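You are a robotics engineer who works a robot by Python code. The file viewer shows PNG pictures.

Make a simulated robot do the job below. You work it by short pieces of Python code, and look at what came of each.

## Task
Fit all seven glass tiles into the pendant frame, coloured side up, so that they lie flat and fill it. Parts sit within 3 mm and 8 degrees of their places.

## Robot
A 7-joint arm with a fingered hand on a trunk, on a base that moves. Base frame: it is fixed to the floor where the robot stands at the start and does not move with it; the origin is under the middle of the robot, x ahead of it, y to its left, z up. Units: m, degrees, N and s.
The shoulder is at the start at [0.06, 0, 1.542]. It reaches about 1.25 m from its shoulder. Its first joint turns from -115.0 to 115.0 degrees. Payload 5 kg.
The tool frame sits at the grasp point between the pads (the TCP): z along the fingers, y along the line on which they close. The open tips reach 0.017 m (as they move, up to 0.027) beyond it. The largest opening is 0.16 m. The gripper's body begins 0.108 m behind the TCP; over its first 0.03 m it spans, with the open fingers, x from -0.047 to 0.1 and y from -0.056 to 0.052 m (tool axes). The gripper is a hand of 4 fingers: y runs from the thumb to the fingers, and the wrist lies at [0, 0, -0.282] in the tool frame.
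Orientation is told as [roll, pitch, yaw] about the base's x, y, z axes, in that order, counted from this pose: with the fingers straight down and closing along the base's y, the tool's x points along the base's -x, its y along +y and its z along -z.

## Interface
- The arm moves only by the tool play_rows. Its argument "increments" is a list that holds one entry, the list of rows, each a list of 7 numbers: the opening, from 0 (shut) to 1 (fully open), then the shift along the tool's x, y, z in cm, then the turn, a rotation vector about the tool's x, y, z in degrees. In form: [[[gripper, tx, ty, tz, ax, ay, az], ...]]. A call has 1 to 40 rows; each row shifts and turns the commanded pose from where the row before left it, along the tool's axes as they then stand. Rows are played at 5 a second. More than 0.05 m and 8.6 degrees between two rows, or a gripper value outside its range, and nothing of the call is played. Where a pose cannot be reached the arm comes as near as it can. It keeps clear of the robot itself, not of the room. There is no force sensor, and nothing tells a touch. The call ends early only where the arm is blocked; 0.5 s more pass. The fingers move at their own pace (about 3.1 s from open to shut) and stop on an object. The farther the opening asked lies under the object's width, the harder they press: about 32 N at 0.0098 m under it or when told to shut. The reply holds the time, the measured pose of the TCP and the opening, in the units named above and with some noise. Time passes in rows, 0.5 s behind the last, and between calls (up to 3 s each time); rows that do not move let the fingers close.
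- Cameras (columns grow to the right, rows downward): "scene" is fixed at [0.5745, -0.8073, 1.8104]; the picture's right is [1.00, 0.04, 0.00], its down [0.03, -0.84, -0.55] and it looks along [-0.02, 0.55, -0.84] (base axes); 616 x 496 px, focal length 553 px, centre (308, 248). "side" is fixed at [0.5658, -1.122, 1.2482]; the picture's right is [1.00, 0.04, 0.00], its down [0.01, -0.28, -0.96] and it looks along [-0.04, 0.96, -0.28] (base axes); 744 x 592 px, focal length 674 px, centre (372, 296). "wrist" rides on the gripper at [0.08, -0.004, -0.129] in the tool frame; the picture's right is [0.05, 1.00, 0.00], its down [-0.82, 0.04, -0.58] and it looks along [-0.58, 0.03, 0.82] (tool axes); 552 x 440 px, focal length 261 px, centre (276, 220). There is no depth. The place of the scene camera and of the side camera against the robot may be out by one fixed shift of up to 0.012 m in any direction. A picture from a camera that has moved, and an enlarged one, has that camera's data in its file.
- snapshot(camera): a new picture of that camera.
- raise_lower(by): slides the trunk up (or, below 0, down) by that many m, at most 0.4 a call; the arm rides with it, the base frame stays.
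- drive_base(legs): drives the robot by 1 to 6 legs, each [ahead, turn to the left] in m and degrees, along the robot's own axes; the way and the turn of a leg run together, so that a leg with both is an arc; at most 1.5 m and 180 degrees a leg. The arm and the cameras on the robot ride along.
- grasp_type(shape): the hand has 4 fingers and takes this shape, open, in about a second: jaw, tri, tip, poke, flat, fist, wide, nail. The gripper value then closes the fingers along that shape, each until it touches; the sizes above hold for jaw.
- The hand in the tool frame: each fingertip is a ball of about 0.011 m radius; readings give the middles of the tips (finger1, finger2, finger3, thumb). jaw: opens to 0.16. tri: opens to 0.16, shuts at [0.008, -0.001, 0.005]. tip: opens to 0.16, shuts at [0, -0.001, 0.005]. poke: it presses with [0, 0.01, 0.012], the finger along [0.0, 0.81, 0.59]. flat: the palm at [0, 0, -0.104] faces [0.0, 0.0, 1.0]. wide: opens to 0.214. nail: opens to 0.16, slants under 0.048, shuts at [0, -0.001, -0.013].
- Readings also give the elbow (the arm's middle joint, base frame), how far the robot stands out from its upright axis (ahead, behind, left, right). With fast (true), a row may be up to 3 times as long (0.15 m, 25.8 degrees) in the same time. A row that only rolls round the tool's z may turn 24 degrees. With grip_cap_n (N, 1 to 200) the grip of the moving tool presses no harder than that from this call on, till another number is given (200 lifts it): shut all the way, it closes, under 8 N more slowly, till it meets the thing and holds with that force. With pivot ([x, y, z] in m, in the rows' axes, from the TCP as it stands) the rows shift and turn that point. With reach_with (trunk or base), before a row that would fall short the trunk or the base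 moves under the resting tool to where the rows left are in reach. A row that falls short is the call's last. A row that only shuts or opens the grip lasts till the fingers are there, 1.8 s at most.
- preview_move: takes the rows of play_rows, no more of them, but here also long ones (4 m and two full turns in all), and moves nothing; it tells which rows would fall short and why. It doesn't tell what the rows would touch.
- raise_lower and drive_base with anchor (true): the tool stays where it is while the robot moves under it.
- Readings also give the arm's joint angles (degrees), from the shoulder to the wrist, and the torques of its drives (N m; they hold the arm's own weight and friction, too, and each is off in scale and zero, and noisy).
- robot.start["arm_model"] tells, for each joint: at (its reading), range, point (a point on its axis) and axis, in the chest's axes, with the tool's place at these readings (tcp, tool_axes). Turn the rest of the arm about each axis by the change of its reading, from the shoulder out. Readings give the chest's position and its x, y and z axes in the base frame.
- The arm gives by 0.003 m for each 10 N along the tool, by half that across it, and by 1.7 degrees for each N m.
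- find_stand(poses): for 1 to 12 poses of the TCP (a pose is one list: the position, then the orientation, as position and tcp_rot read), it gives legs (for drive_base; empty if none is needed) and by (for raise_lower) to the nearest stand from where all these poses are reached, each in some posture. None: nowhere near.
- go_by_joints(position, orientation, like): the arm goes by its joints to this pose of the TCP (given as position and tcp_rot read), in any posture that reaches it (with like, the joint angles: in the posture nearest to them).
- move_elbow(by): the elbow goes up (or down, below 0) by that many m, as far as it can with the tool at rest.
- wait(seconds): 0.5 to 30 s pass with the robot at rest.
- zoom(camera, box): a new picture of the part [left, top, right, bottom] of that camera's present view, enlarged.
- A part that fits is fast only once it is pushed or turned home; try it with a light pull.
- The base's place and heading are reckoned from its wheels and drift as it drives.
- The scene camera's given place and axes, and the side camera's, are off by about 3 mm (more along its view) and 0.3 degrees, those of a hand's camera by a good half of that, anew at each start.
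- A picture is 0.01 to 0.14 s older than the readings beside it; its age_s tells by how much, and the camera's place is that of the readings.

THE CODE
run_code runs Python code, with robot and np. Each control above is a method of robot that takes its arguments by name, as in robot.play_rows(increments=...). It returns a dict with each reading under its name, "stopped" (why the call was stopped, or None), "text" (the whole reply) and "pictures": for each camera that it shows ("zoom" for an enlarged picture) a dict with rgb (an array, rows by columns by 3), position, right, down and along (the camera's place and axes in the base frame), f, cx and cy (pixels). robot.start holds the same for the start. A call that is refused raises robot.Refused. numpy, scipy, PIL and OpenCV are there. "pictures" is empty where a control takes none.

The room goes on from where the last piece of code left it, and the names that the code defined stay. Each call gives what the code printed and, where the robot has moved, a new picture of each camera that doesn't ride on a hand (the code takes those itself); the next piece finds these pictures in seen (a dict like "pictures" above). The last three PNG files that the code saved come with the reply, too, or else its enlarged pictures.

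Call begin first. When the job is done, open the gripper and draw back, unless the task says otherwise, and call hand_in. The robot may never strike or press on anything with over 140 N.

Request:
begin()

```text
The code runs in /workdir/runs/start0.
time_s: 0.0
position: [0.3298, -0.6587, 1.1375]
tcp_rot: [0.0, 0.0, 0.0]
width: 0.1601
shape: jaw
fingertips: [[0.0304, 0.0904, 0.0064], [0.0008, 0.0897, 0.0069], [-0.0297, 0.0902, 0.007], [0.0004, -0.0913, 0.0042]]
joint angles: [86.0, 58.9, 26.2, 93.3, -38.8, 37.2, -129.1]
joint torques: [1.14, -33.33, 4.58, -8.39, -0.4, 0.53, 0.11]
elbow: [0.109, -0.4449, 1.7629]
trunk travel left (down, up): [-0.897, 0.093]
robot x, y, heading: [-0.0019, 0.0022, 0.1]
stands out: [0.399, 0.31, 0.35, 0.767]
chest position: [-0.0007, 0.0006, 1.5419]
chest axes: [[1.0, 0.0, 0.0], [0.0, 1.0, 0.0002], [0.0, -0.0002, 1.0]]
at 0 s; pictures: scene, side
```

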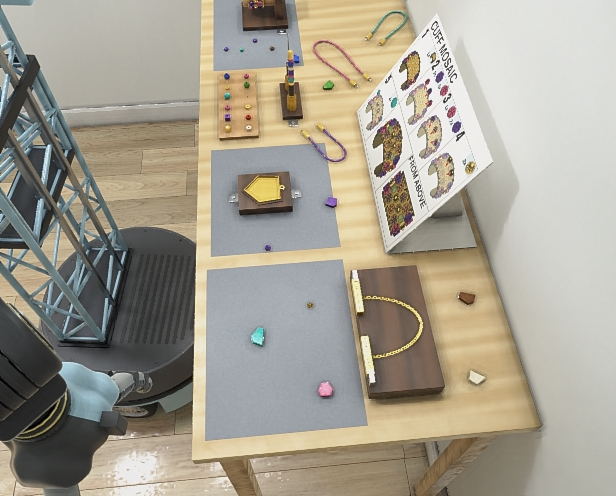

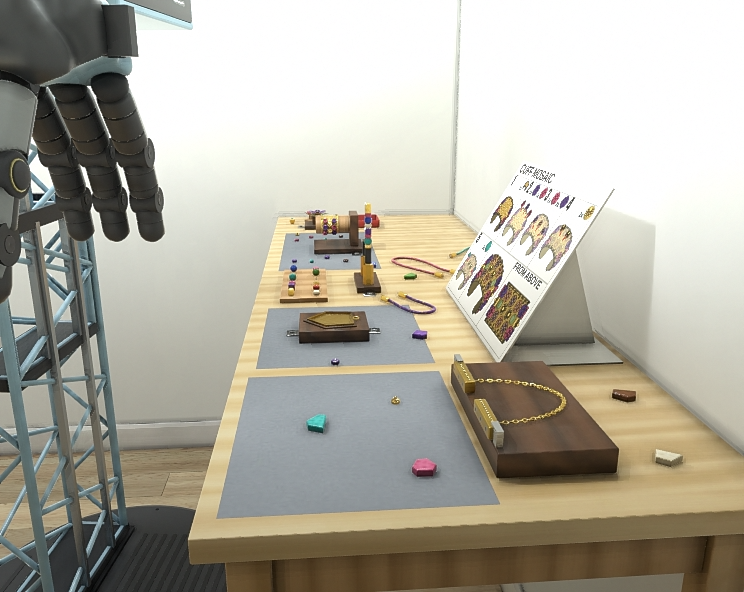

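```python
print(robot.start.keys())
print(robot.start['arm_model'])
for k,v in robot.start['pictures'].items(): print(k,{a:b for a,b in v.items() if a!='rgb'})
from PIL import Image
def save(p,name,s=1):
    im=Image.fromarray(p['rgb'] if isinstance(p,dict) else p)
    if s!=1: im=im.resize((int(im.width*s),int(im.height*s)),Image.LANCZOS)
    im.save(name)
r=robot.zoom(camera='scene',box=[200,130,350,260]); save(r['pictures']['zoom'],'a.png'); print(r['text'])
r=robot.zoom(camera='scene',box=[200,0,420,170]); save(r['pictures']['zoom'],'b.png')
r=robot.zoom(camera='scene',box=[200,250,520,450]); save(r['pictures']['zoom'],'c.png')
```

```text
dict_keys(['stopped', 'text', 'time_s', 'position', 'tcp_rot', 'width', 'shape', 'fingertips', 'joint angles', 'joint torques', 'elbow', 'trunk travel left (down, up)', 'robot x, y, heading', 'stands out', 'chest position', 'chest axes', 'pictures', 'arm_model'])
{'at': [86.04, 58.92, 26.24, 93.29, -38.81, 37.2, -129.13], 'range': [[-112.0, 112.0], [-18.0, 155.0], [-147.0, 147.0], [2.0, 147.0], [-164.0, 164.0], [-115.0, 115.0], [-172.0, 172.0]], 'point': [[0.06, 0.0003, -0.0999], [0.06, 0.0004, 0.0001], [0.0688, -0.1276, 0.0774], [0.1099, -0.4447, 0.2247], [0.1828, -0.5389, 0.1276], [0.3297, -0.6586, -0.1219], [0.3297, -0.6586, -0.1919]], 'axis': [[0.0, -0.0002, -1.0], [0.9976, 0.0691, 0.0], [0.0591, -0.8543, 0.5165], [0.879, 0.2898, 0.3786], [0.4689, -0.3818, -0.7965], [0.631, 0.7758, -0.0004], [-0.0002, -0.0004, -1.0]], 'slides': [False, False, False, False, False, False, False], 'tcp': [0.3297, -0.6587, -0.4037], 'tool_axes': [[-1.0, -0.0002, 0.0002], [-0.0002, 1.0, -0.0004], [-0.0002, -0.0004, -1.0]]}
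scene {'position': array([ 0.5745, -0.8073,  1.8104]), 'right': array([0.9993, 0.0364, 0.    ]), 'down': array([ 0.0304, -0.8354, -0.5488]), 'along': array([-0.02  ,  0.5484, -0.836 ]), 'f': 552.9, 'cx': 308.0, 'cy': 248.0, 'age_s': 0.048}
wrist {'position': array([ 0.2507, -0.6631,  1.2673]), 'right': array([-5.220e-02,  9.987e-01,  9.000e-04]), 'down': array([0.8156, 0.0422, 0.5771]), 'along': array([ 0.5763,  0.0309, -0.8167]), 'f': 260.7, 'cx': 276.0, 'cy': 220.0, 'age_s': 0.041}
side {'position': array([ 0.5658, -1.122 ,  1.2482]), 'right': array([0.9992, 0.0407, 0.    ]), 'down': array([ 0.0115, -0.2833, -0.959 ]), 'along': array([-0.0391,  0.9582, -0.2835]), 'f': 673.8, 'cx': 372.0, 'cy': 296.0, 'age_s': 0.086}
3.82 times; it has an f, cx and cy of its own
at 0 s; pictures: a.png, b.png, c.png
```

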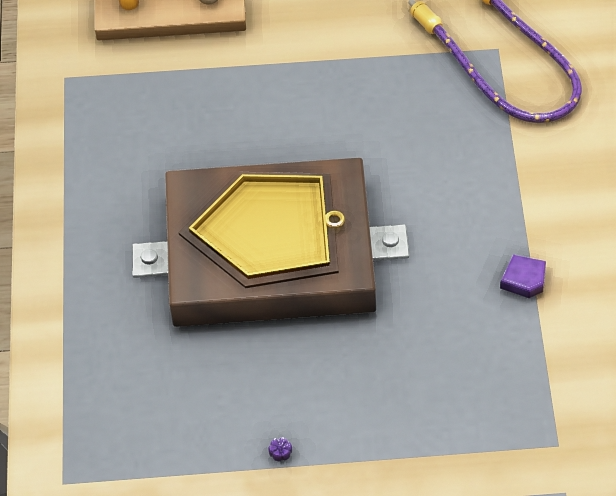

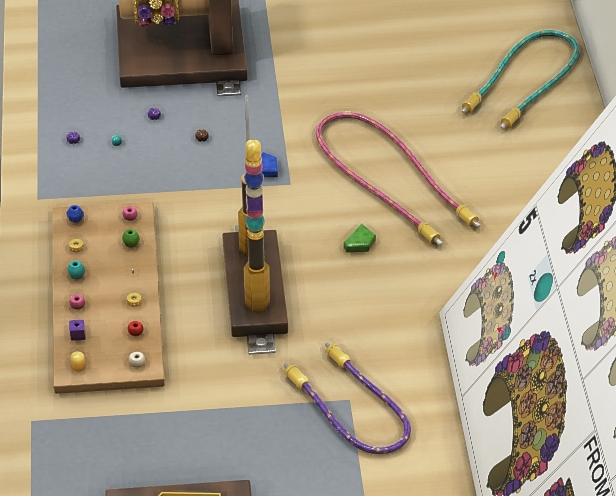

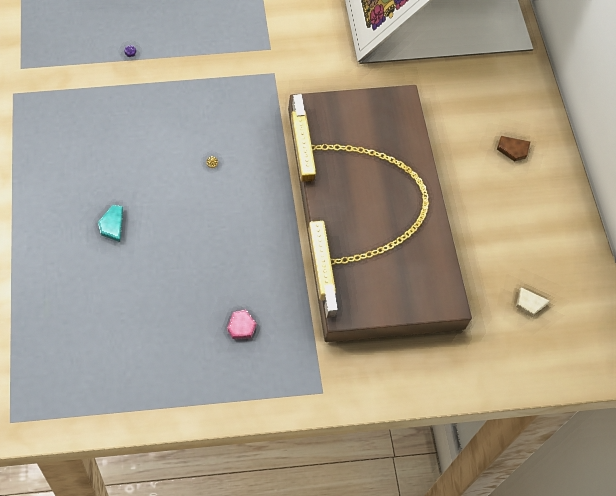

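```python
import cv2
from PIL import ImageDraw
def ray(p,u,v):
    d=np.array(p['along'])+np.array(p['right'])*(u-p['cx'])/p['f']+np.array(p['down'])*(v-p['cy'])/p['f']
    return np.array(p['position']),d/np.linalg.norm(d)
def onz(p,u,v,z):
    o,d=ray(p,u,v); return o+d*(z-o[2])/d[2]
def proj(p,X):
    X=np.asarray(X,float)-np.array(p['position']); z=X@np.array(p['along'])
    return np.stack([p['cx']+p['f']*(X@np.array(p['right']))/z,p['cy']+p['f']*(X@np.array(p['down']))/z],-1)
def tri(obs):
    A=np.zeros((3,3));b=np.zeros(3)
    for p,u,v in obs:
        o,d=ray(p,u,v);M=np.eye(3)-np.outer(d,d);A+=M;b+=M@o
    X=np.linalg.solve(A,b)
    return X,[np.round(np.linalg.norm(np.cross(X-ray(*o)[0],ray(*o)[1])),4) for o in obs]
S=robot.start['pictures']['scene'];D=robot.start['pictures']['side']
px={'teal':((258,336),(317,423)),'pink':((325,389),(424,466)),'brown':((467,298),(624,395)),'cream':((477,377),(668,457)),'purple':((331,202),(420,334)),'green':((328,85),(411,276)),'frame':((264,189),(332,320))}
for k,(a,b) in px.items(): print(k,tri([(S,*a),(D,*b)]))
px['blue']=((296,58),(374,270))
def montage(ims,cols,name):
    h=max(i.shape[0] for i in ims);w=max(i.shape[1] for i in ims)
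    rows=(len(ims)+cols-1)//cols
    M=np.zeros((rows*h,cols*w,3),np.uint8)
    for n,i in enumerate(ims): M[(n//cols)*h:(n//cols)*h+i.shape[0],(n%cols)*w:(n%cols)*w+i.shape[1]]=i
    Image.fromarray(M).save(name)
Z={}
for ci,c in enumerate(['scene','side']):
    ims=[]
    for k,ab in px.items():
        u,v=ab[ci]
        p=robot.zoom(camera=c,box=[u-40,v-32,u+40,v+32])['pictures']['zoom'];Z[c,k]=p
        h,w=p['rgb'].shape[:2]
        ims.append(p['rgb'][h//2-170:h//2+170,w//2-190:w//2+190])
    montage(ims,4,c+'.png')
save(robot.start['pictures']['wrist'],'w.png')
```

```text
teal (array([ 0.46812823, -0.38744628,  0.86993676]), [np.float64(0.0011), np.float64(0.0011)])
pink (array([ 0.59371599, -0.48357201,  0.87124604]), [np.float64(0.0014), np.float64(0.0014)])
brown (array([ 0.86243476, -0.2953335 ,  0.8716655 ]), [np.float64(0.0016), np.float64(0.0016)])
cream (array([ 0.8612046 , -0.4520512 ,  0.87014498]), [np.float64(0.0014), np.float64(0.0014)])
purple (array([ 0.59959172, -0.07322518,  0.87363573]), [np.float64(0.0025), np.float64(0.0025)])
green (array([0.58860391, 0.29717028, 0.87476593]), [np.float64(0.0041), np.float64(0.0041)])
frame (array([ 0.45409629, -0.05607731,  0.89020308]), [np.float64(0.0012), np.float64(0.0012)])
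at 0 s; pictures: scene.png, side.png, w.png
```

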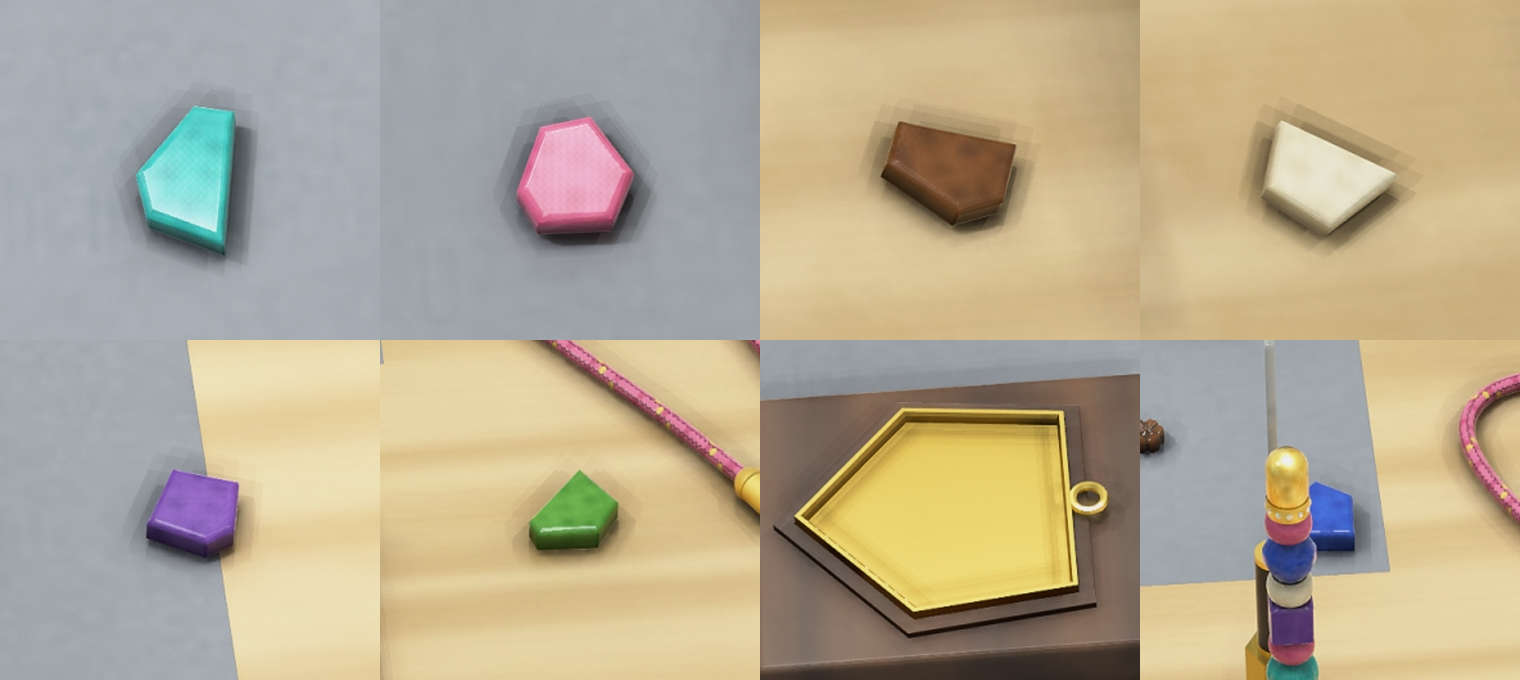

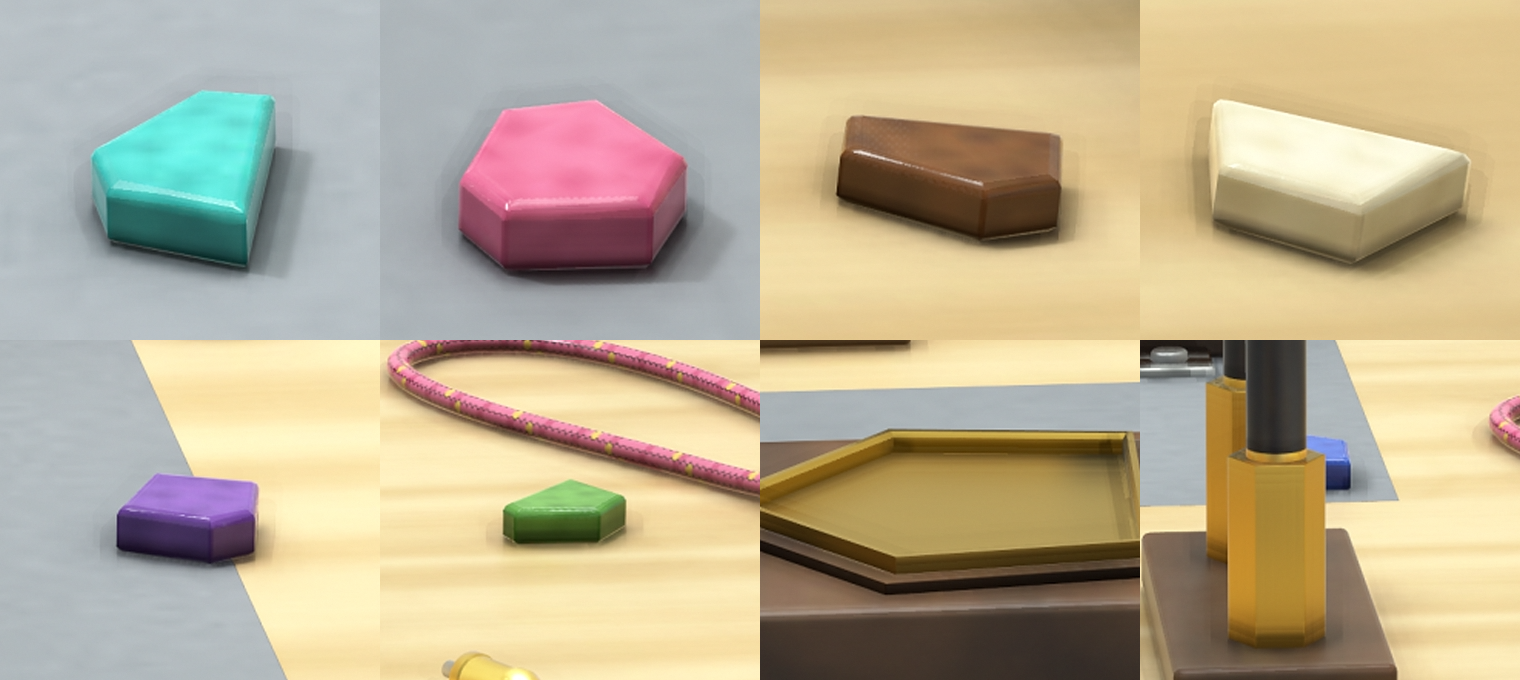

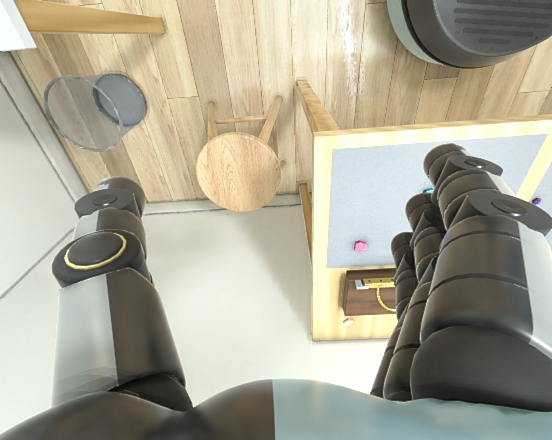

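```python
import time
from scipy.spatial.transform import Rotation as Rot
R0=np.diag([-1.,1,-1])
def Rof(rpy): return Rot.from_euler('xyz',rpy,degrees=True).as_matrix()@R0
def rpyof(R): return Rot.from_matrix(R@R0.T).as_euler('xyz',degrees=True)
st={'p':np.array(robot.start['position']),'R':Rof(robot.start['tcp_rot']),'g':1.0,'last':robot.start}
def brief(r):
    print('t',r['time_s'],'pos',r['position'],'rot',r['tcp_rot'],'w',r['width'],'stop',r['stopped'],'q',r['joint angles'])
def mkrows(p0,Ra,p1,Rb,g,step=0.03,astep=7.5,nmin=1):
    rv=Rot.from_matrix(Ra.T@Rb).as_rotvec()
    n=int(max(nmin,np.ceil(np.linalg.norm(p1-p0)/step-1e-9),np.ceil(np.degrees(np.linalg.norm(rv))/astep-1e-9)))
    rows=[];R=Ra.copy();dR=Rot.from_rotvec(rv/n).as_matrix()
    for i in range(n):
        t=R.T@((p1-p0)/n)*100
        rows.append([float(g),*map(float,t),*map(float,np.degrees(rv/n))]);R=R@dR
    return rows
def sync(r):
    st['p']=np.array(r['position']);st['R']=Rof(r['tcp_rot']);st['last']=r
def move(p=None,rpy=None,g=None,step=0.03,astep=7.5,hold=0,quiet=False,R=None,nmin=1,**kw):
    p1=st['p'].copy() if p is None else np.array(p,float)
    Rb=R if R is not None else (st['R'] if rpy is None else Rof(rpy))
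    if g is not None: st['g']=g
    rows=mkrows(st['p'],st['R'],p1,Rb,st['g'],step,astep,nmin)+[[float(st['g']),0,0,0,0,0,0]]*hold
    for i in range(0,len(rows),40):
        r=robot.play_rows(increments=[rows[i:i+40]],**kw)
        st['last']=r
        if r['stopped']:
            print('STOPPED',r['text']);sync(r);return r
    st['p']=p1;st['R']=Rb
    if not quiet: brief(r)
    return r
def preview(p,rpy):
    rows=mkrows(st['p'],st['R'],np.array(p,float),Rof(rpy),st['g'],0.05,8.5)
    return robot.preview_move(increments=[rows[:40]])['text']
r=robot.grasp_type(shape='nail');print(r['text'])
r=move(g=0.25,hold=10);print(r['text']);print(r['pictures'].keys())
a=robot.snapshot(camera='wrist');print(a['text']);save(a['pictures']['wrist'],'w.png',2)
save(robot.zoom(camera='side',box=[0,50,250,350])['pictures']['zoom'],'a.png')
```

```text
time_s: 0.9
position: [0.3298, -0.6587, 1.1375]
tcp_rot: [0.0, 0.0, 0.0]
width: 0.1601
shape: nail
fingertips: [[0.0307, 0.1234, -0.014], [0.0008, 0.0897, 0.0069], [-0.0301, 0.1227, -0.0137], [0.0004, -0.0926, 0.0044]]
joint angles: [86.0, 58.9, 26.2, 93.3, -38.8, 37.2, -129.1]
joint torques: [1.47, -32.8, 4.07, -9.41, -0.44, 0.47, 0.13]
elbow: [0.109, -0.4449, 1.7629]
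trunk travel left (down, up): [-0.897, 0.093]
robot x, y, heading: [-0.0019, 0.0022, 0.1]
stands out: [0.399, 0.31, 0.35, 0.768]
chest position: [-0.0007, 0.0006, 1.5419]
chest axes: [[1.0, 0.0, 0.0], [0.0, 1.0, 0.0003], [0.0, -0.0003, 1.0]]
t 5.7 pos [0.3298, -0.6587, 1.1375] rot [0.0, 0.0, 0.0] w 0.0398 stop None q [86.0, 58.9, 26.2, 93.3, -38.8, 37.2, -129.1]
time_s: 5.7
position: [0.3298, -0.6587, 1.1375]
tcp_rot: [0.0, 0.0, 0.0]
width: 0.0398
shape: nail
fingertips: [[0.0296, 0.1224, -0.0129], [-0.0001, 0.0307, -0.0119], [-0.03, 0.1225, -0.0132], [0.0005, -0.0321, -0.0148]]
joint angles: [86.0, 58.9, 26.2, 93.3, -38.8, 37.2, -129.1]
joint torques: [1.02, -33.12, 4.57, -8.64, -0.33, 0.48, 0.0]
elbow: [0.109, -0.4449, 1.7629]
joints allow a turn about the tool's z of: [360.0, -60.0]
trunk travel left (down, up): [-0.897, 0.093]
robot x, y, heading: [-0.0019, 0.0022, 0.1]
stands out: [0.399, 0.31, 0.35, 0.753]
chest position: [-0.0007, 0.0006, 1.5419]
chest axes: [[1.0, 0.0, 0.0], [0.0, 1.0, 0.0003], [0.0, -0.0003, 1.0]]
dict_keys([])
taken
at 6 s; pictures: scene, side, w.png, a.png
```

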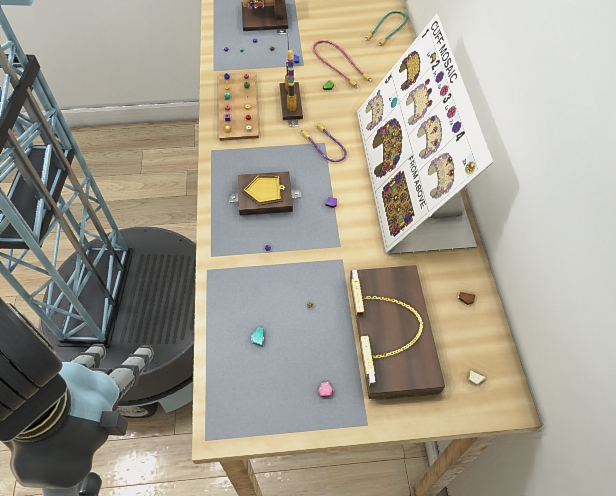

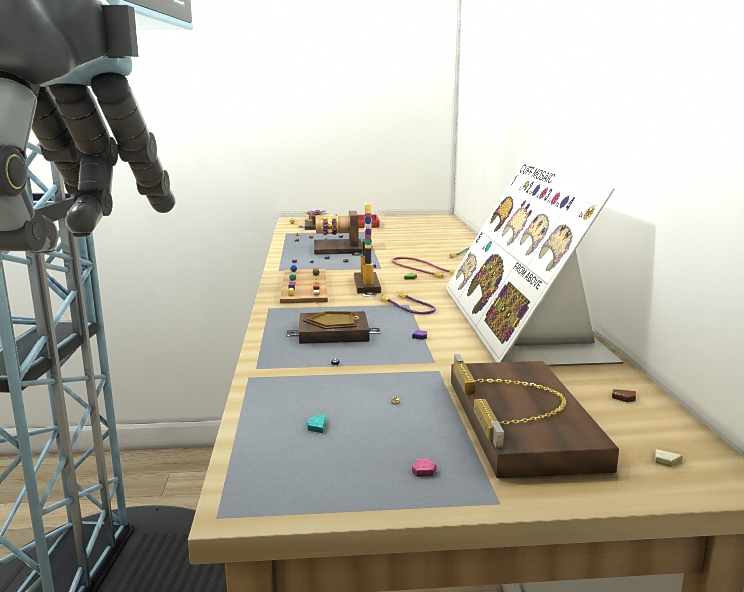

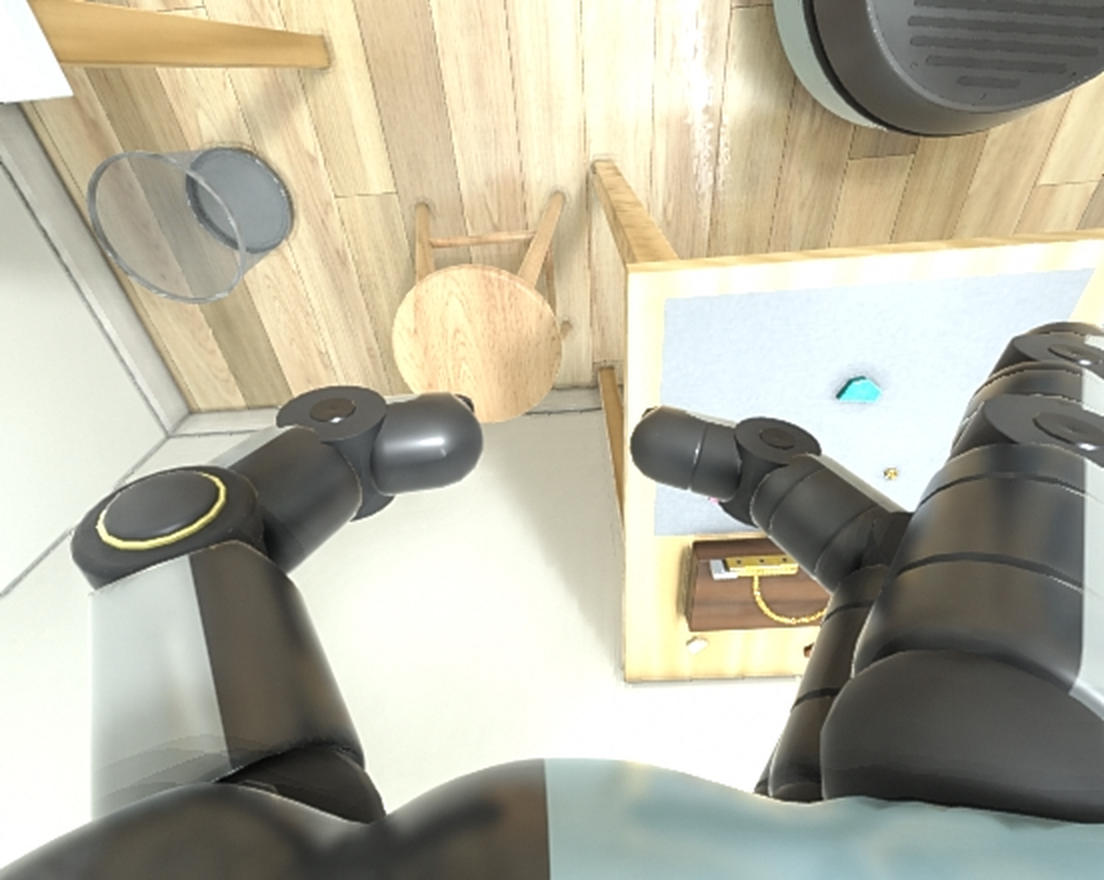

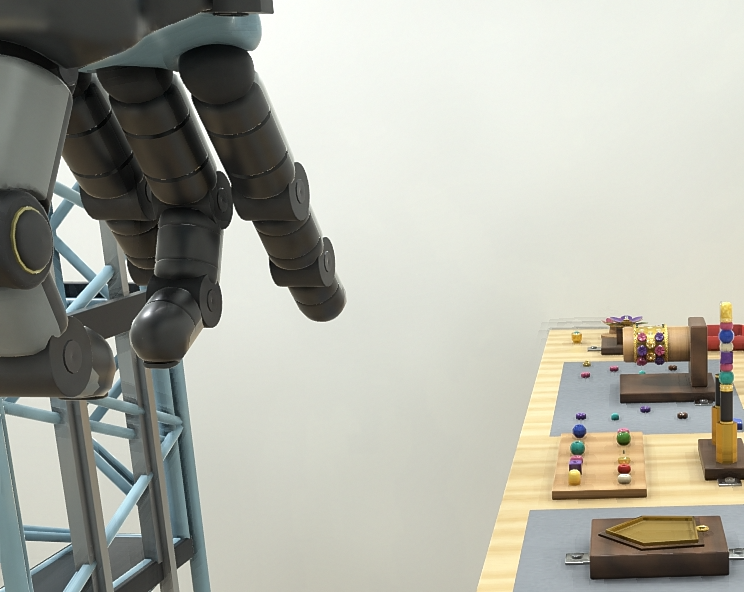

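```python
print(preview([0.48,-0.62,1.2],[0,0,-90]))
r=move([0.48,-0.62,1.2],[0,0,-90]);print(r['text'])
D=robot.snapshot(camera='side')['pictures']['side']
u,v=proj(D,r['position']);print(u,v)
ims=[];NZ={}
for g in [0.3,0.2,0.12,0.0]:
    r=move(g=g,hold=6,quiet=True,grip_cap_n=5);print(g,r['width'],r['fingertips'])
    p=robot.zoom(camera='side',box=[u-75,v-80,u+75,v+30])['pictures']['zoom'];NZ[g]=(p,r)
    ims.append(p['rgb'])
montage(ims,2,'a.png')
```

```text
every row is in reach
fingertips at the last pose, as now bent (base frame): [[0.602, -0.59, 1.214], [0.511, -0.62, 1.213], [0.602, -0.65, 1.214], [0.448, -0.62, 1.215]]
t 8.6 pos [0.4805, -0.6207, 1.1998] rot [0.1, 0.0, -90.0] w 0.0398 stop None q [60.7, 52.8, 7.2, 88.1, -9.1, 39.5, -49.4]
time_s: 8.6
position: [0.4805, -0.6207, 1.1998]
tcp_rot: [0.1, 0.0, -90.0]
width: 0.0398
shape: nail
fingertips: [[0.0302, 0.1221, -0.0125], [-0.0001, 0.0307, -0.0119], [-0.0295, 0.122, -0.0125], [0.0005, -0.0321, -0.0148]]
joint angles: [60.7, 52.8, 7.2, 88.1, -9.1, 39.5, -49.4]
joint torques: [0.97, -33.57, -0.27, -11.55, -0.46, 0.23, 0.04]
elbow: [0.2706, -0.3682, 1.8102]
joints allow a turn about the tool's z of: [270.0, -160.0]
trunk travel left (down, up): [-0.897, 0.093]
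robot x, y, heading: [-0.0019, 0.0022, 0.1]
stands out: [0.617, 0.31, 0.35, 0.689]
chest position: [-0.0008, 0.0004, 1.5419]
chest axes: [[1.0, -0.0001, 0.0], [0.0001, 1.0, 0.0004], [0.0, -0.0004, 1.0]]
284.18038193993846 165.164139489587
0.3 0.0484 [[0.0302, 0.1221, -0.0125], [-0.0002, 0.0356, -0.012], [-0.0295, 0.122, -0.0125], [-0.0002, -0.0353, -0.0147]]
0.2 0.033 [[0.0302, 0.1234, -0.013], [0.0, 0.0272, -0.0118], [-0.0298, 0.1252, -0.0148], [0.0001, -0.0292, -0.0137]]
0.12 0.0188 [[0.0303, 0.1251, -0.0148], [0.0002, 0.0194, -0.0128], [-0.0298, 0.1252, -0.0148], [0.0001, -0.0218, -0.0139]]
0.0 0.0 [[0.0303, 0.1011, 0.0025], [-0.0002, 0.0071, -0.0118], [-0.0301, 0.1013, 0.0022], [-0.0007, -0.0115, -0.0142]]
at 18 s; pictures: scene, side, a.png
```

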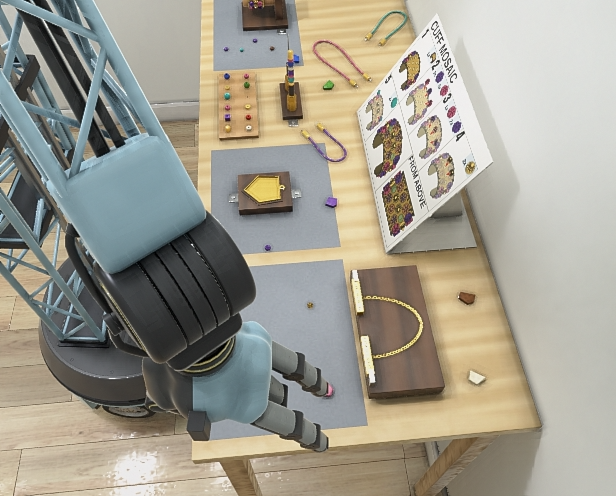

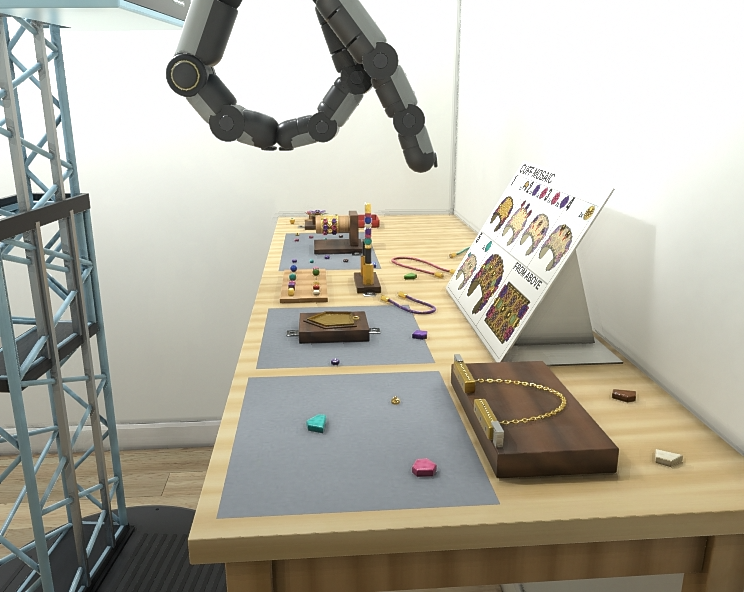

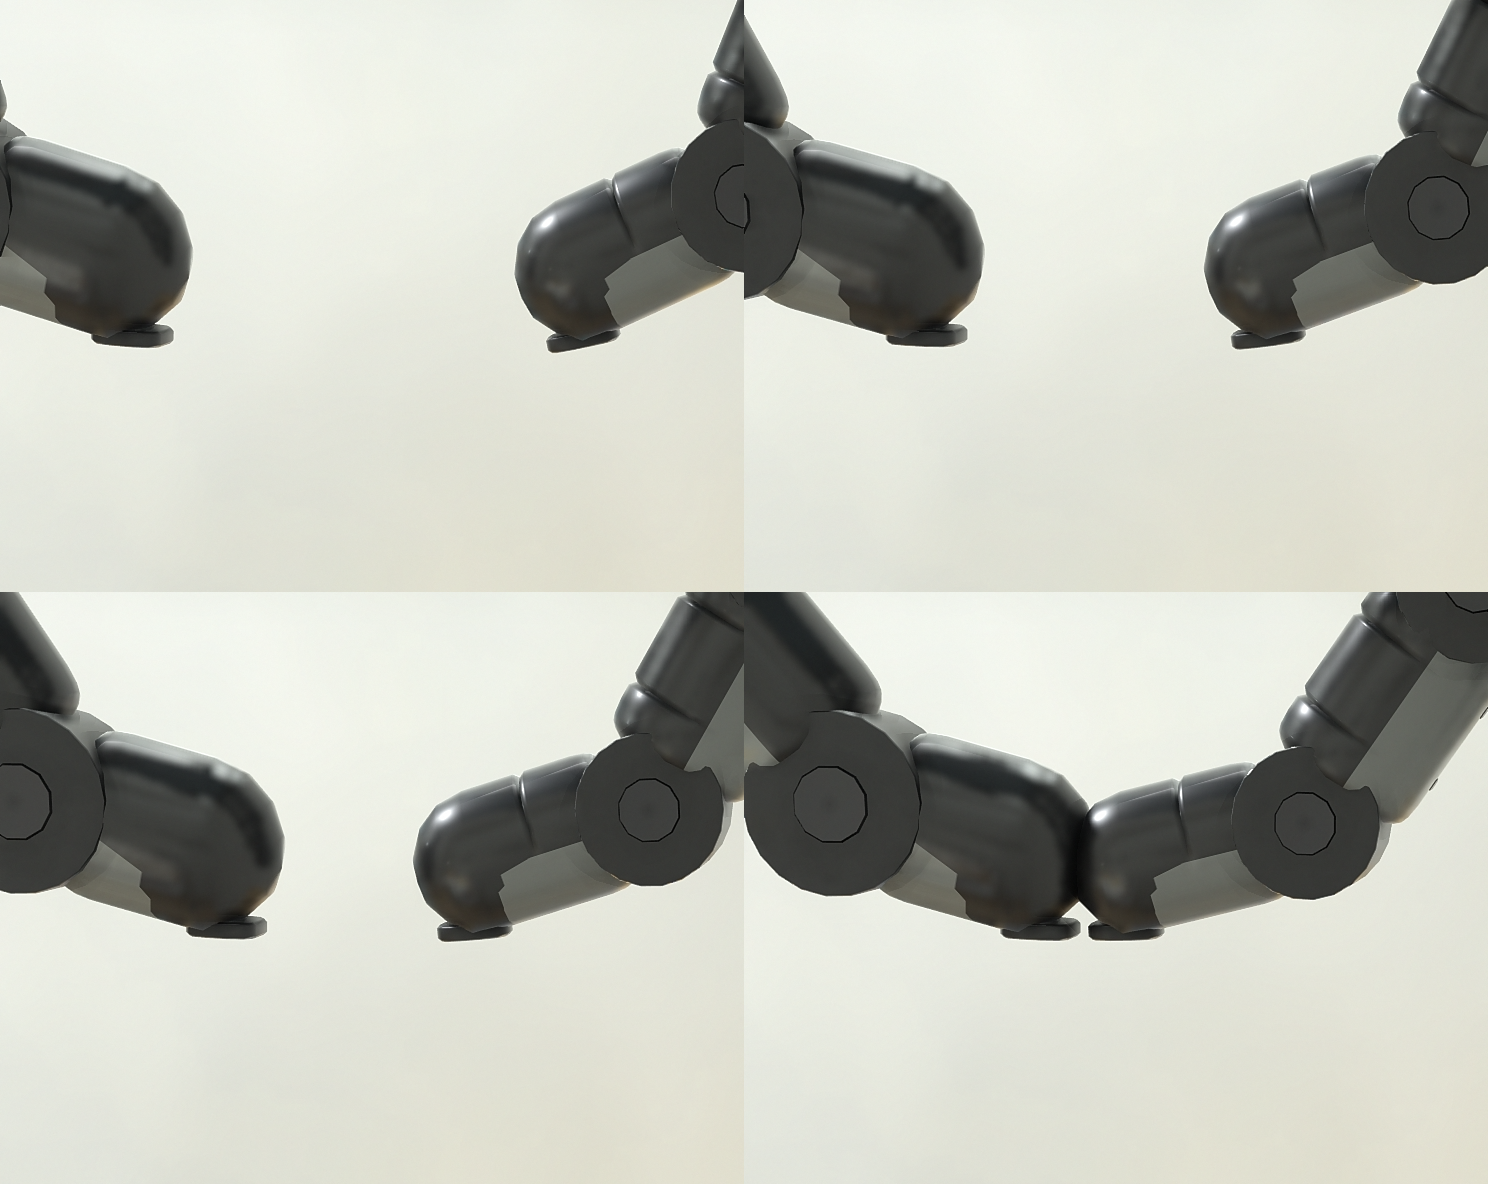

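```python
r=move(g=0.0,hold=10,quiet=True);print(0,r['width'],r['fingertips'])
for g in [0.03,0.06,0.1,0.15,0.2,0.25,0.3,0.25,0.2,0.15,0.1,0.05]:
    r=move(g=g,hold=8,quiet=True);print(g,r['width'],r['fingertips'])
r=move(g=0.2,hold=8,quiet=True)
W=robot.snapshot(camera='wrist')['pictures']['wrist']
print({a:b for a,b in W.items() if a!='rgb'})
p=robot.zoom(camera='wrist',box=[195,165,360,265])['pictures']['zoom'];save(p,'w.png',2)
```

```text
0 0.0 [[0.0303, 0.0997, 0.0012], [-0.0002, 0.0071, -0.0118], [-0.0302, 0.0997, 0.0019], [-0.0007, -0.0115, -0.0142]]
0.03 0.0046 [[0.0294, 0.1247, -0.0151], [-0.0001, 0.0125, -0.0125], [-0.0301, 0.1241, -0.0143], [0.0001, -0.0147, -0.0144]]
0.06 0.0086 [[0.0294, 0.1247, -0.0151], [0.0005, 0.0148, -0.0118], [-0.0301, 0.1241, -0.0143], [-0.0002, -0.0176, -0.0139]]
0.1 0.0142 [[0.0294, 0.1247, -0.0151], [0.0004, 0.0179, -0.01], [-0.0301, 0.1241, -0.0143], [0.0002, -0.021, -0.0145]]
0.15 0.0215 [[0.0294, 0.1247, -0.0151], [-0.0002, 0.0232, -0.0118], [-0.0301, 0.1241, -0.0143], [0.0001, -0.0236, -0.0139]]
0.2 0.0307 [[0.0294, 0.1247, -0.0151], [0.0, 0.0265, -0.0116], [-0.0301, 0.1241, -0.0143], [0.0002, -0.0295, -0.0146]]
0.25 0.0374 [[0.0294, 0.1247, -0.0151], [-0.0002, 0.0299, -0.0114], [-0.0301, 0.1241, -0.0143], [-0.0007, -0.0321, -0.0138]]
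0.3 0.0482 [[0.0294, 0.1247, -0.0151], [-0.0002, 0.034, -0.0113], [-0.0301, 0.1241, -0.0143], [-0.0002, -0.0361, -0.0142]]
0.25 0.0403 [[0.0294, 0.1247, -0.0151], [-0.0004, 0.0304, -0.0122], [-0.0301, 0.1241, -0.0143], [0.0001, -0.0325, -0.0142]]
0.2 0.0318 [[0.0294, 0.1247, -0.0151], [-0.0008, 0.0257, -0.0115], [-0.03, 0.1241, -0.0147], [0.0006, -0.029, -0.0133]]
0.15 0.0231 [[0.0294, 0.1247, -0.0151], [0.0001, 0.0218, -0.0116], [-0.03, 0.1241, -0.0147], [0.0002, -0.0249, -0.0135]]
0.1 0.0158 [[0.0298, 0.1218, -0.0114], [-0.0001, 0.0176, -0.0115], [-0.03, 0.1215, -0.0137], [0.0003, -0.02, -0.014]]
0.05 0.0084 [[0.0295, 0.1168, -0.0064], [0.0, 0.0145, -0.0112], [-0.0298, 0.1252, -0.0147], [-0.0001, -0.0177, -0.0142]]
{'position': array([ 0.4762, -0.5385,  1.3283]), 'right': array([0.9985, 0.0552, 0.0015]), 'down': array([ 0.0442, -0.8142,  0.5789]), 'along': array([ 0.0332, -0.5779, -0.8154]), 'f': 260.7, 'cx': 276.0, 'cy': 220.0, 'age_s': 0.04}
at 52 s; pictures: scene, side, w.png
```

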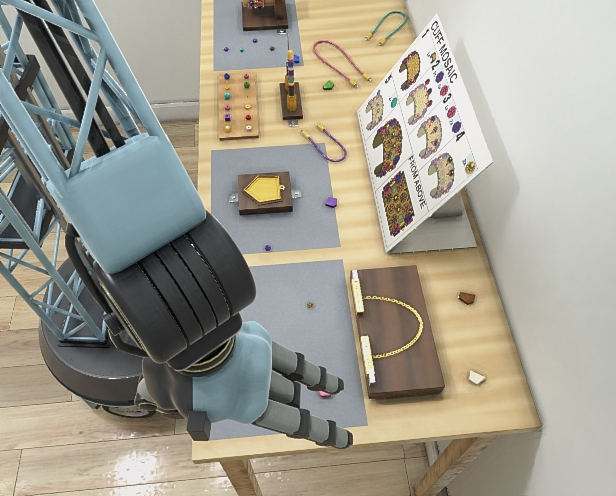

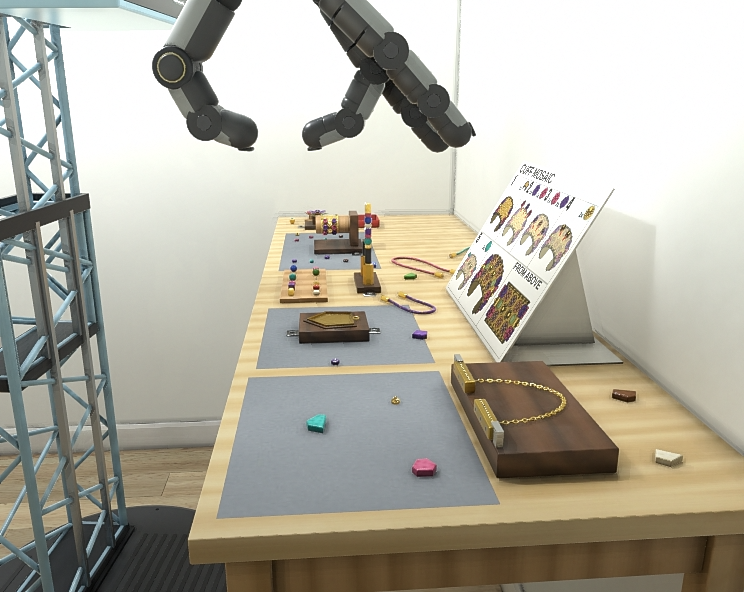

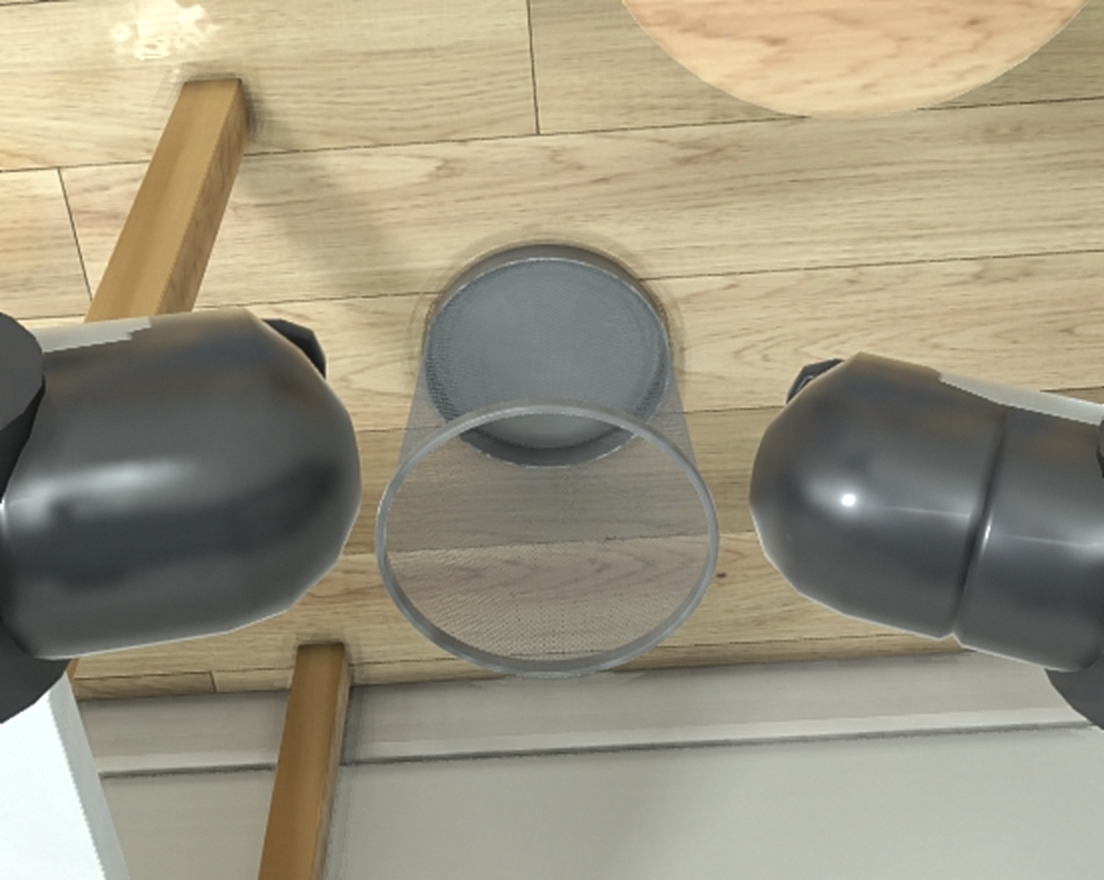

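```python
S=robot.start['pictures']['scene'];D=robot.start['pictures']['side']
obs={'beadtop':((291,51),(368,204)),'sign_top_near':((493,161),(614,189)),'sign_top_far':((437,14),(521,162)),'sign_bot_near':((388,252),(498,362)),'sign_bot_far':((357,110),(446,288)),'signbase_near':((476,247),(623,362)),
'block_near_r_top':((444,387),(617,447)),'block_near_l_top':((368,394),(499,450)),'block_far_r':((416,265),(543,361)),'table_near_l':((192,459),(188,540)),'mat_near_l':((205,440),(217,518)),'mat_near_r':((367,426),(499,503)),'mat_far_l':((207,270),(247,377)),'mat_far_r':((343,260),(441,371)),'clamp':((373,381),(499,432)),'clampfar':((354,271),(458,356))}
for k,(a,b) in obs.items():
    X,e=tri([(S,*a),(D,*b)]);print(k,np.round(X,4),e[0])
print(onz(S,541,428,0.865),onz(S,410,0,0.865),onz(S,296,58,0.872))
save(robot.zoom(camera='side',box=[270,180,470,340])['pictures']['zoom'],'a.png',1.5)
save(robot.zoom(camera='scene',box=[240,10,360,130])['pictures']['zoom'],'b.png',1.5)
```

```text
beadtop [0.5025 0.2016 1.0456] 0.0015
sign_top_near [ 0.8592 -0.1758  1.126 ] 0.0021
sign_top_far [0.8018 0.2246 1.1261] 0.0003
sign_bot_near [ 0.7128 -0.1985  0.8766] 0.0004
sign_bot_far [0.6598 0.2126 0.8723] 0.0034
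signbase_near [ 0.8967 -0.1767  0.8708] 0.0031
block_near_r_top [ 0.7945 -0.482   0.8975] 0.0012
block_near_l_top [ 0.6672 -0.5003  0.9015] 0.0033
block_far_r [ 0.7657 -0.2393  0.8955] 0.0023
table_near_l [ 0.3773 -0.606   0.8628] 0.0004
mat_near_l [ 0.3954 -0.5756  0.8653] 0.001
mat_near_r [ 0.6653 -0.5437  0.8678] 0.001
mat_far_l [ 0.3533 -0.2489  0.8683] 0.0
mat_far_r [ 0.6259 -0.2157  0.8683] 0.0027
clamp [ 0.6723 -0.4808  0.9116] 0.0005
clampfar [ 0.6446 -0.267   0.9121] 0.0027
[ 0.95745862 -0.53544754  0.865     ] [0.81607066 0.68303911 0.865     ] [0.49893145 0.40255692 0.872     ]
at 52 s; pictures: a.png, b.png
```

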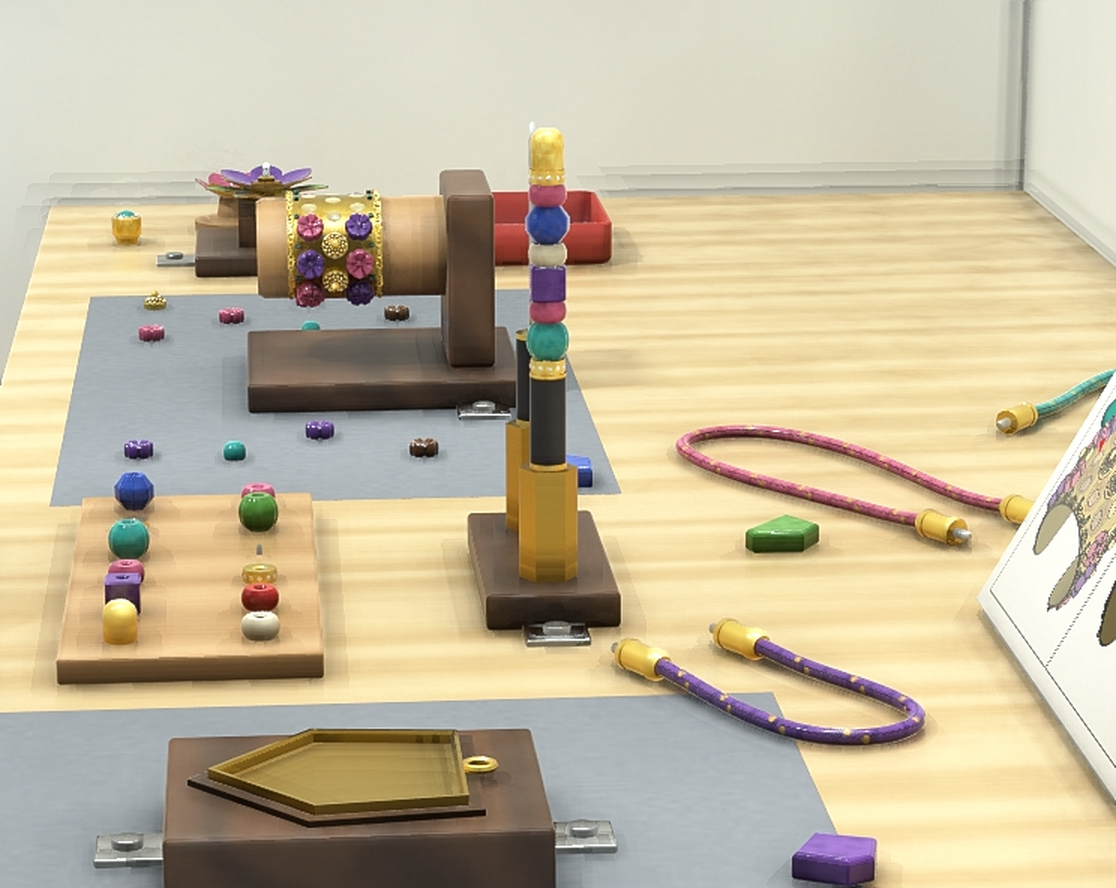

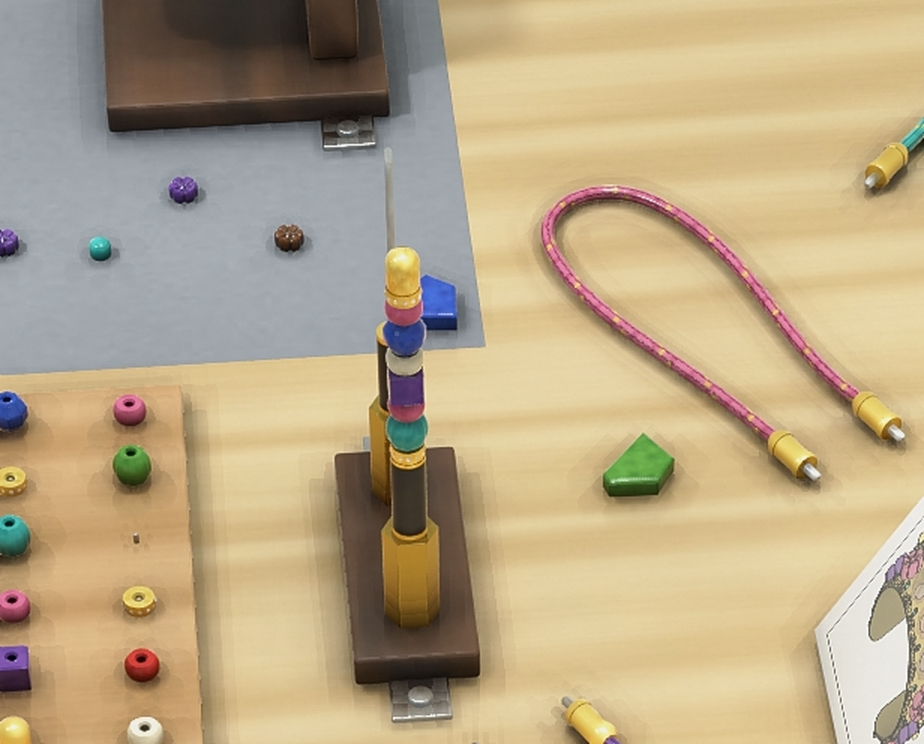

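```python
import pickle
ZT=0.866
tiles0={'teal':[0.468,-0.387],'pink':[0.594,-0.4836],'brown':[0.8624,-0.2953],'cream':[0.8612,-0.452],'purple':[0.5996,-0.0732],'green':[0.5886,0.297],'blue':[0.499,0.4026],'frame':[0.454,-0.056]}
LOG=[]
def wz(X,half=46,tag=None,cam='wrist'):
    s=robot.snapshot(camera=cam);W=s['pictures'][cam]
    u,v=proj(W,X);h,w=W['rgb'].shape[:2]
    hv=half*h/w
    u=np.clip(u,half,w-half);v=np.clip(v,hv,h-hv)
    z=robot.zoom(camera=cam,box=[float(u-half),float(v-hv),float(u+half),float(v+hv)])
    p=z['pictures']['zoom'];p['tag']=tag;p['cmd_p']=st['p'].copy();p['cmd_R']=st['R'].copy();p['read']={k:v for k,v in st['last'].items() if k not in('pictures','text')};p['full']=W;p['cam']=cam
    LOG.append(p);return p
def over(xy,yaw,z,off=0.07):
    R=Rof([0,0,yaw]);p=np.array([xy[0],xy[1],z])-R[:,0]*off
    return p
move(g=0.3,quiet=True)
ims=[]
for k in ['teal','pink']:
    p=over(tiles0[k],-90,0.96);print(preview(p,[0,0,-90]))
    move([p[0],p[1],max(st['p'][2],0.96)],[0,0,-90],quiet=True)
    move(p,[0,0,-90],hold=2)
    z=wz([*tiles0[k],0.872],tag=k);ims+= [z['full']['rgb'],z['rgb']]
    print({a:b for a,b in z.items() if a in('position','f','cx','cy','along')})
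montage(ims,2,'a.png')
```

```text
every row is in reach
fingertips at the last pose, as now bent (base frame): [[0.584, -0.427, 0.968], [0.502, -0.457, 0.973], [0.593, -0.487, 0.976], [0.432, -0.457, 0.975]]
t 57.3 pos [0.4683, -0.4584, 0.9632] rot [0.1, -0.1, -89.9] w 0.0487 stop None q [50.0, 68.1, 2.2, 100.6, -10.3, 11.4, -39.3]
{'position': array([ 0.4655, -0.376 ,  1.0907]), 'along': array([ 0.034 , -0.578 , -0.8153]), 'f': 1564.0, 'cx': 262.8, 'cy': 1215.1}
every row is in reach
fingertips at the last pose, as now bent (base frame): [[0.71, -0.523, 0.968], [0.628, -0.553, 0.973], [0.719, -0.583, 0.976], [0.557, -0.553, 0.975]]
t 60.2 pos [0.5936, -0.5513, 0.9597] rot [0.1, -0.1, -89.9] w 0.0487 stop None q [49.0, 76.7, 4.9, 72.9, -9.3, 30.7, -40.0]
{'position': array([ 0.5899, -0.4708,  1.0885]), 'along': array([ 0.0323, -0.5772, -0.816 ]), 'f': 1564.0, 'cx': 248.4, 'cy': 1192.9}
at 60 s; pictures: scene, side, a.png
```

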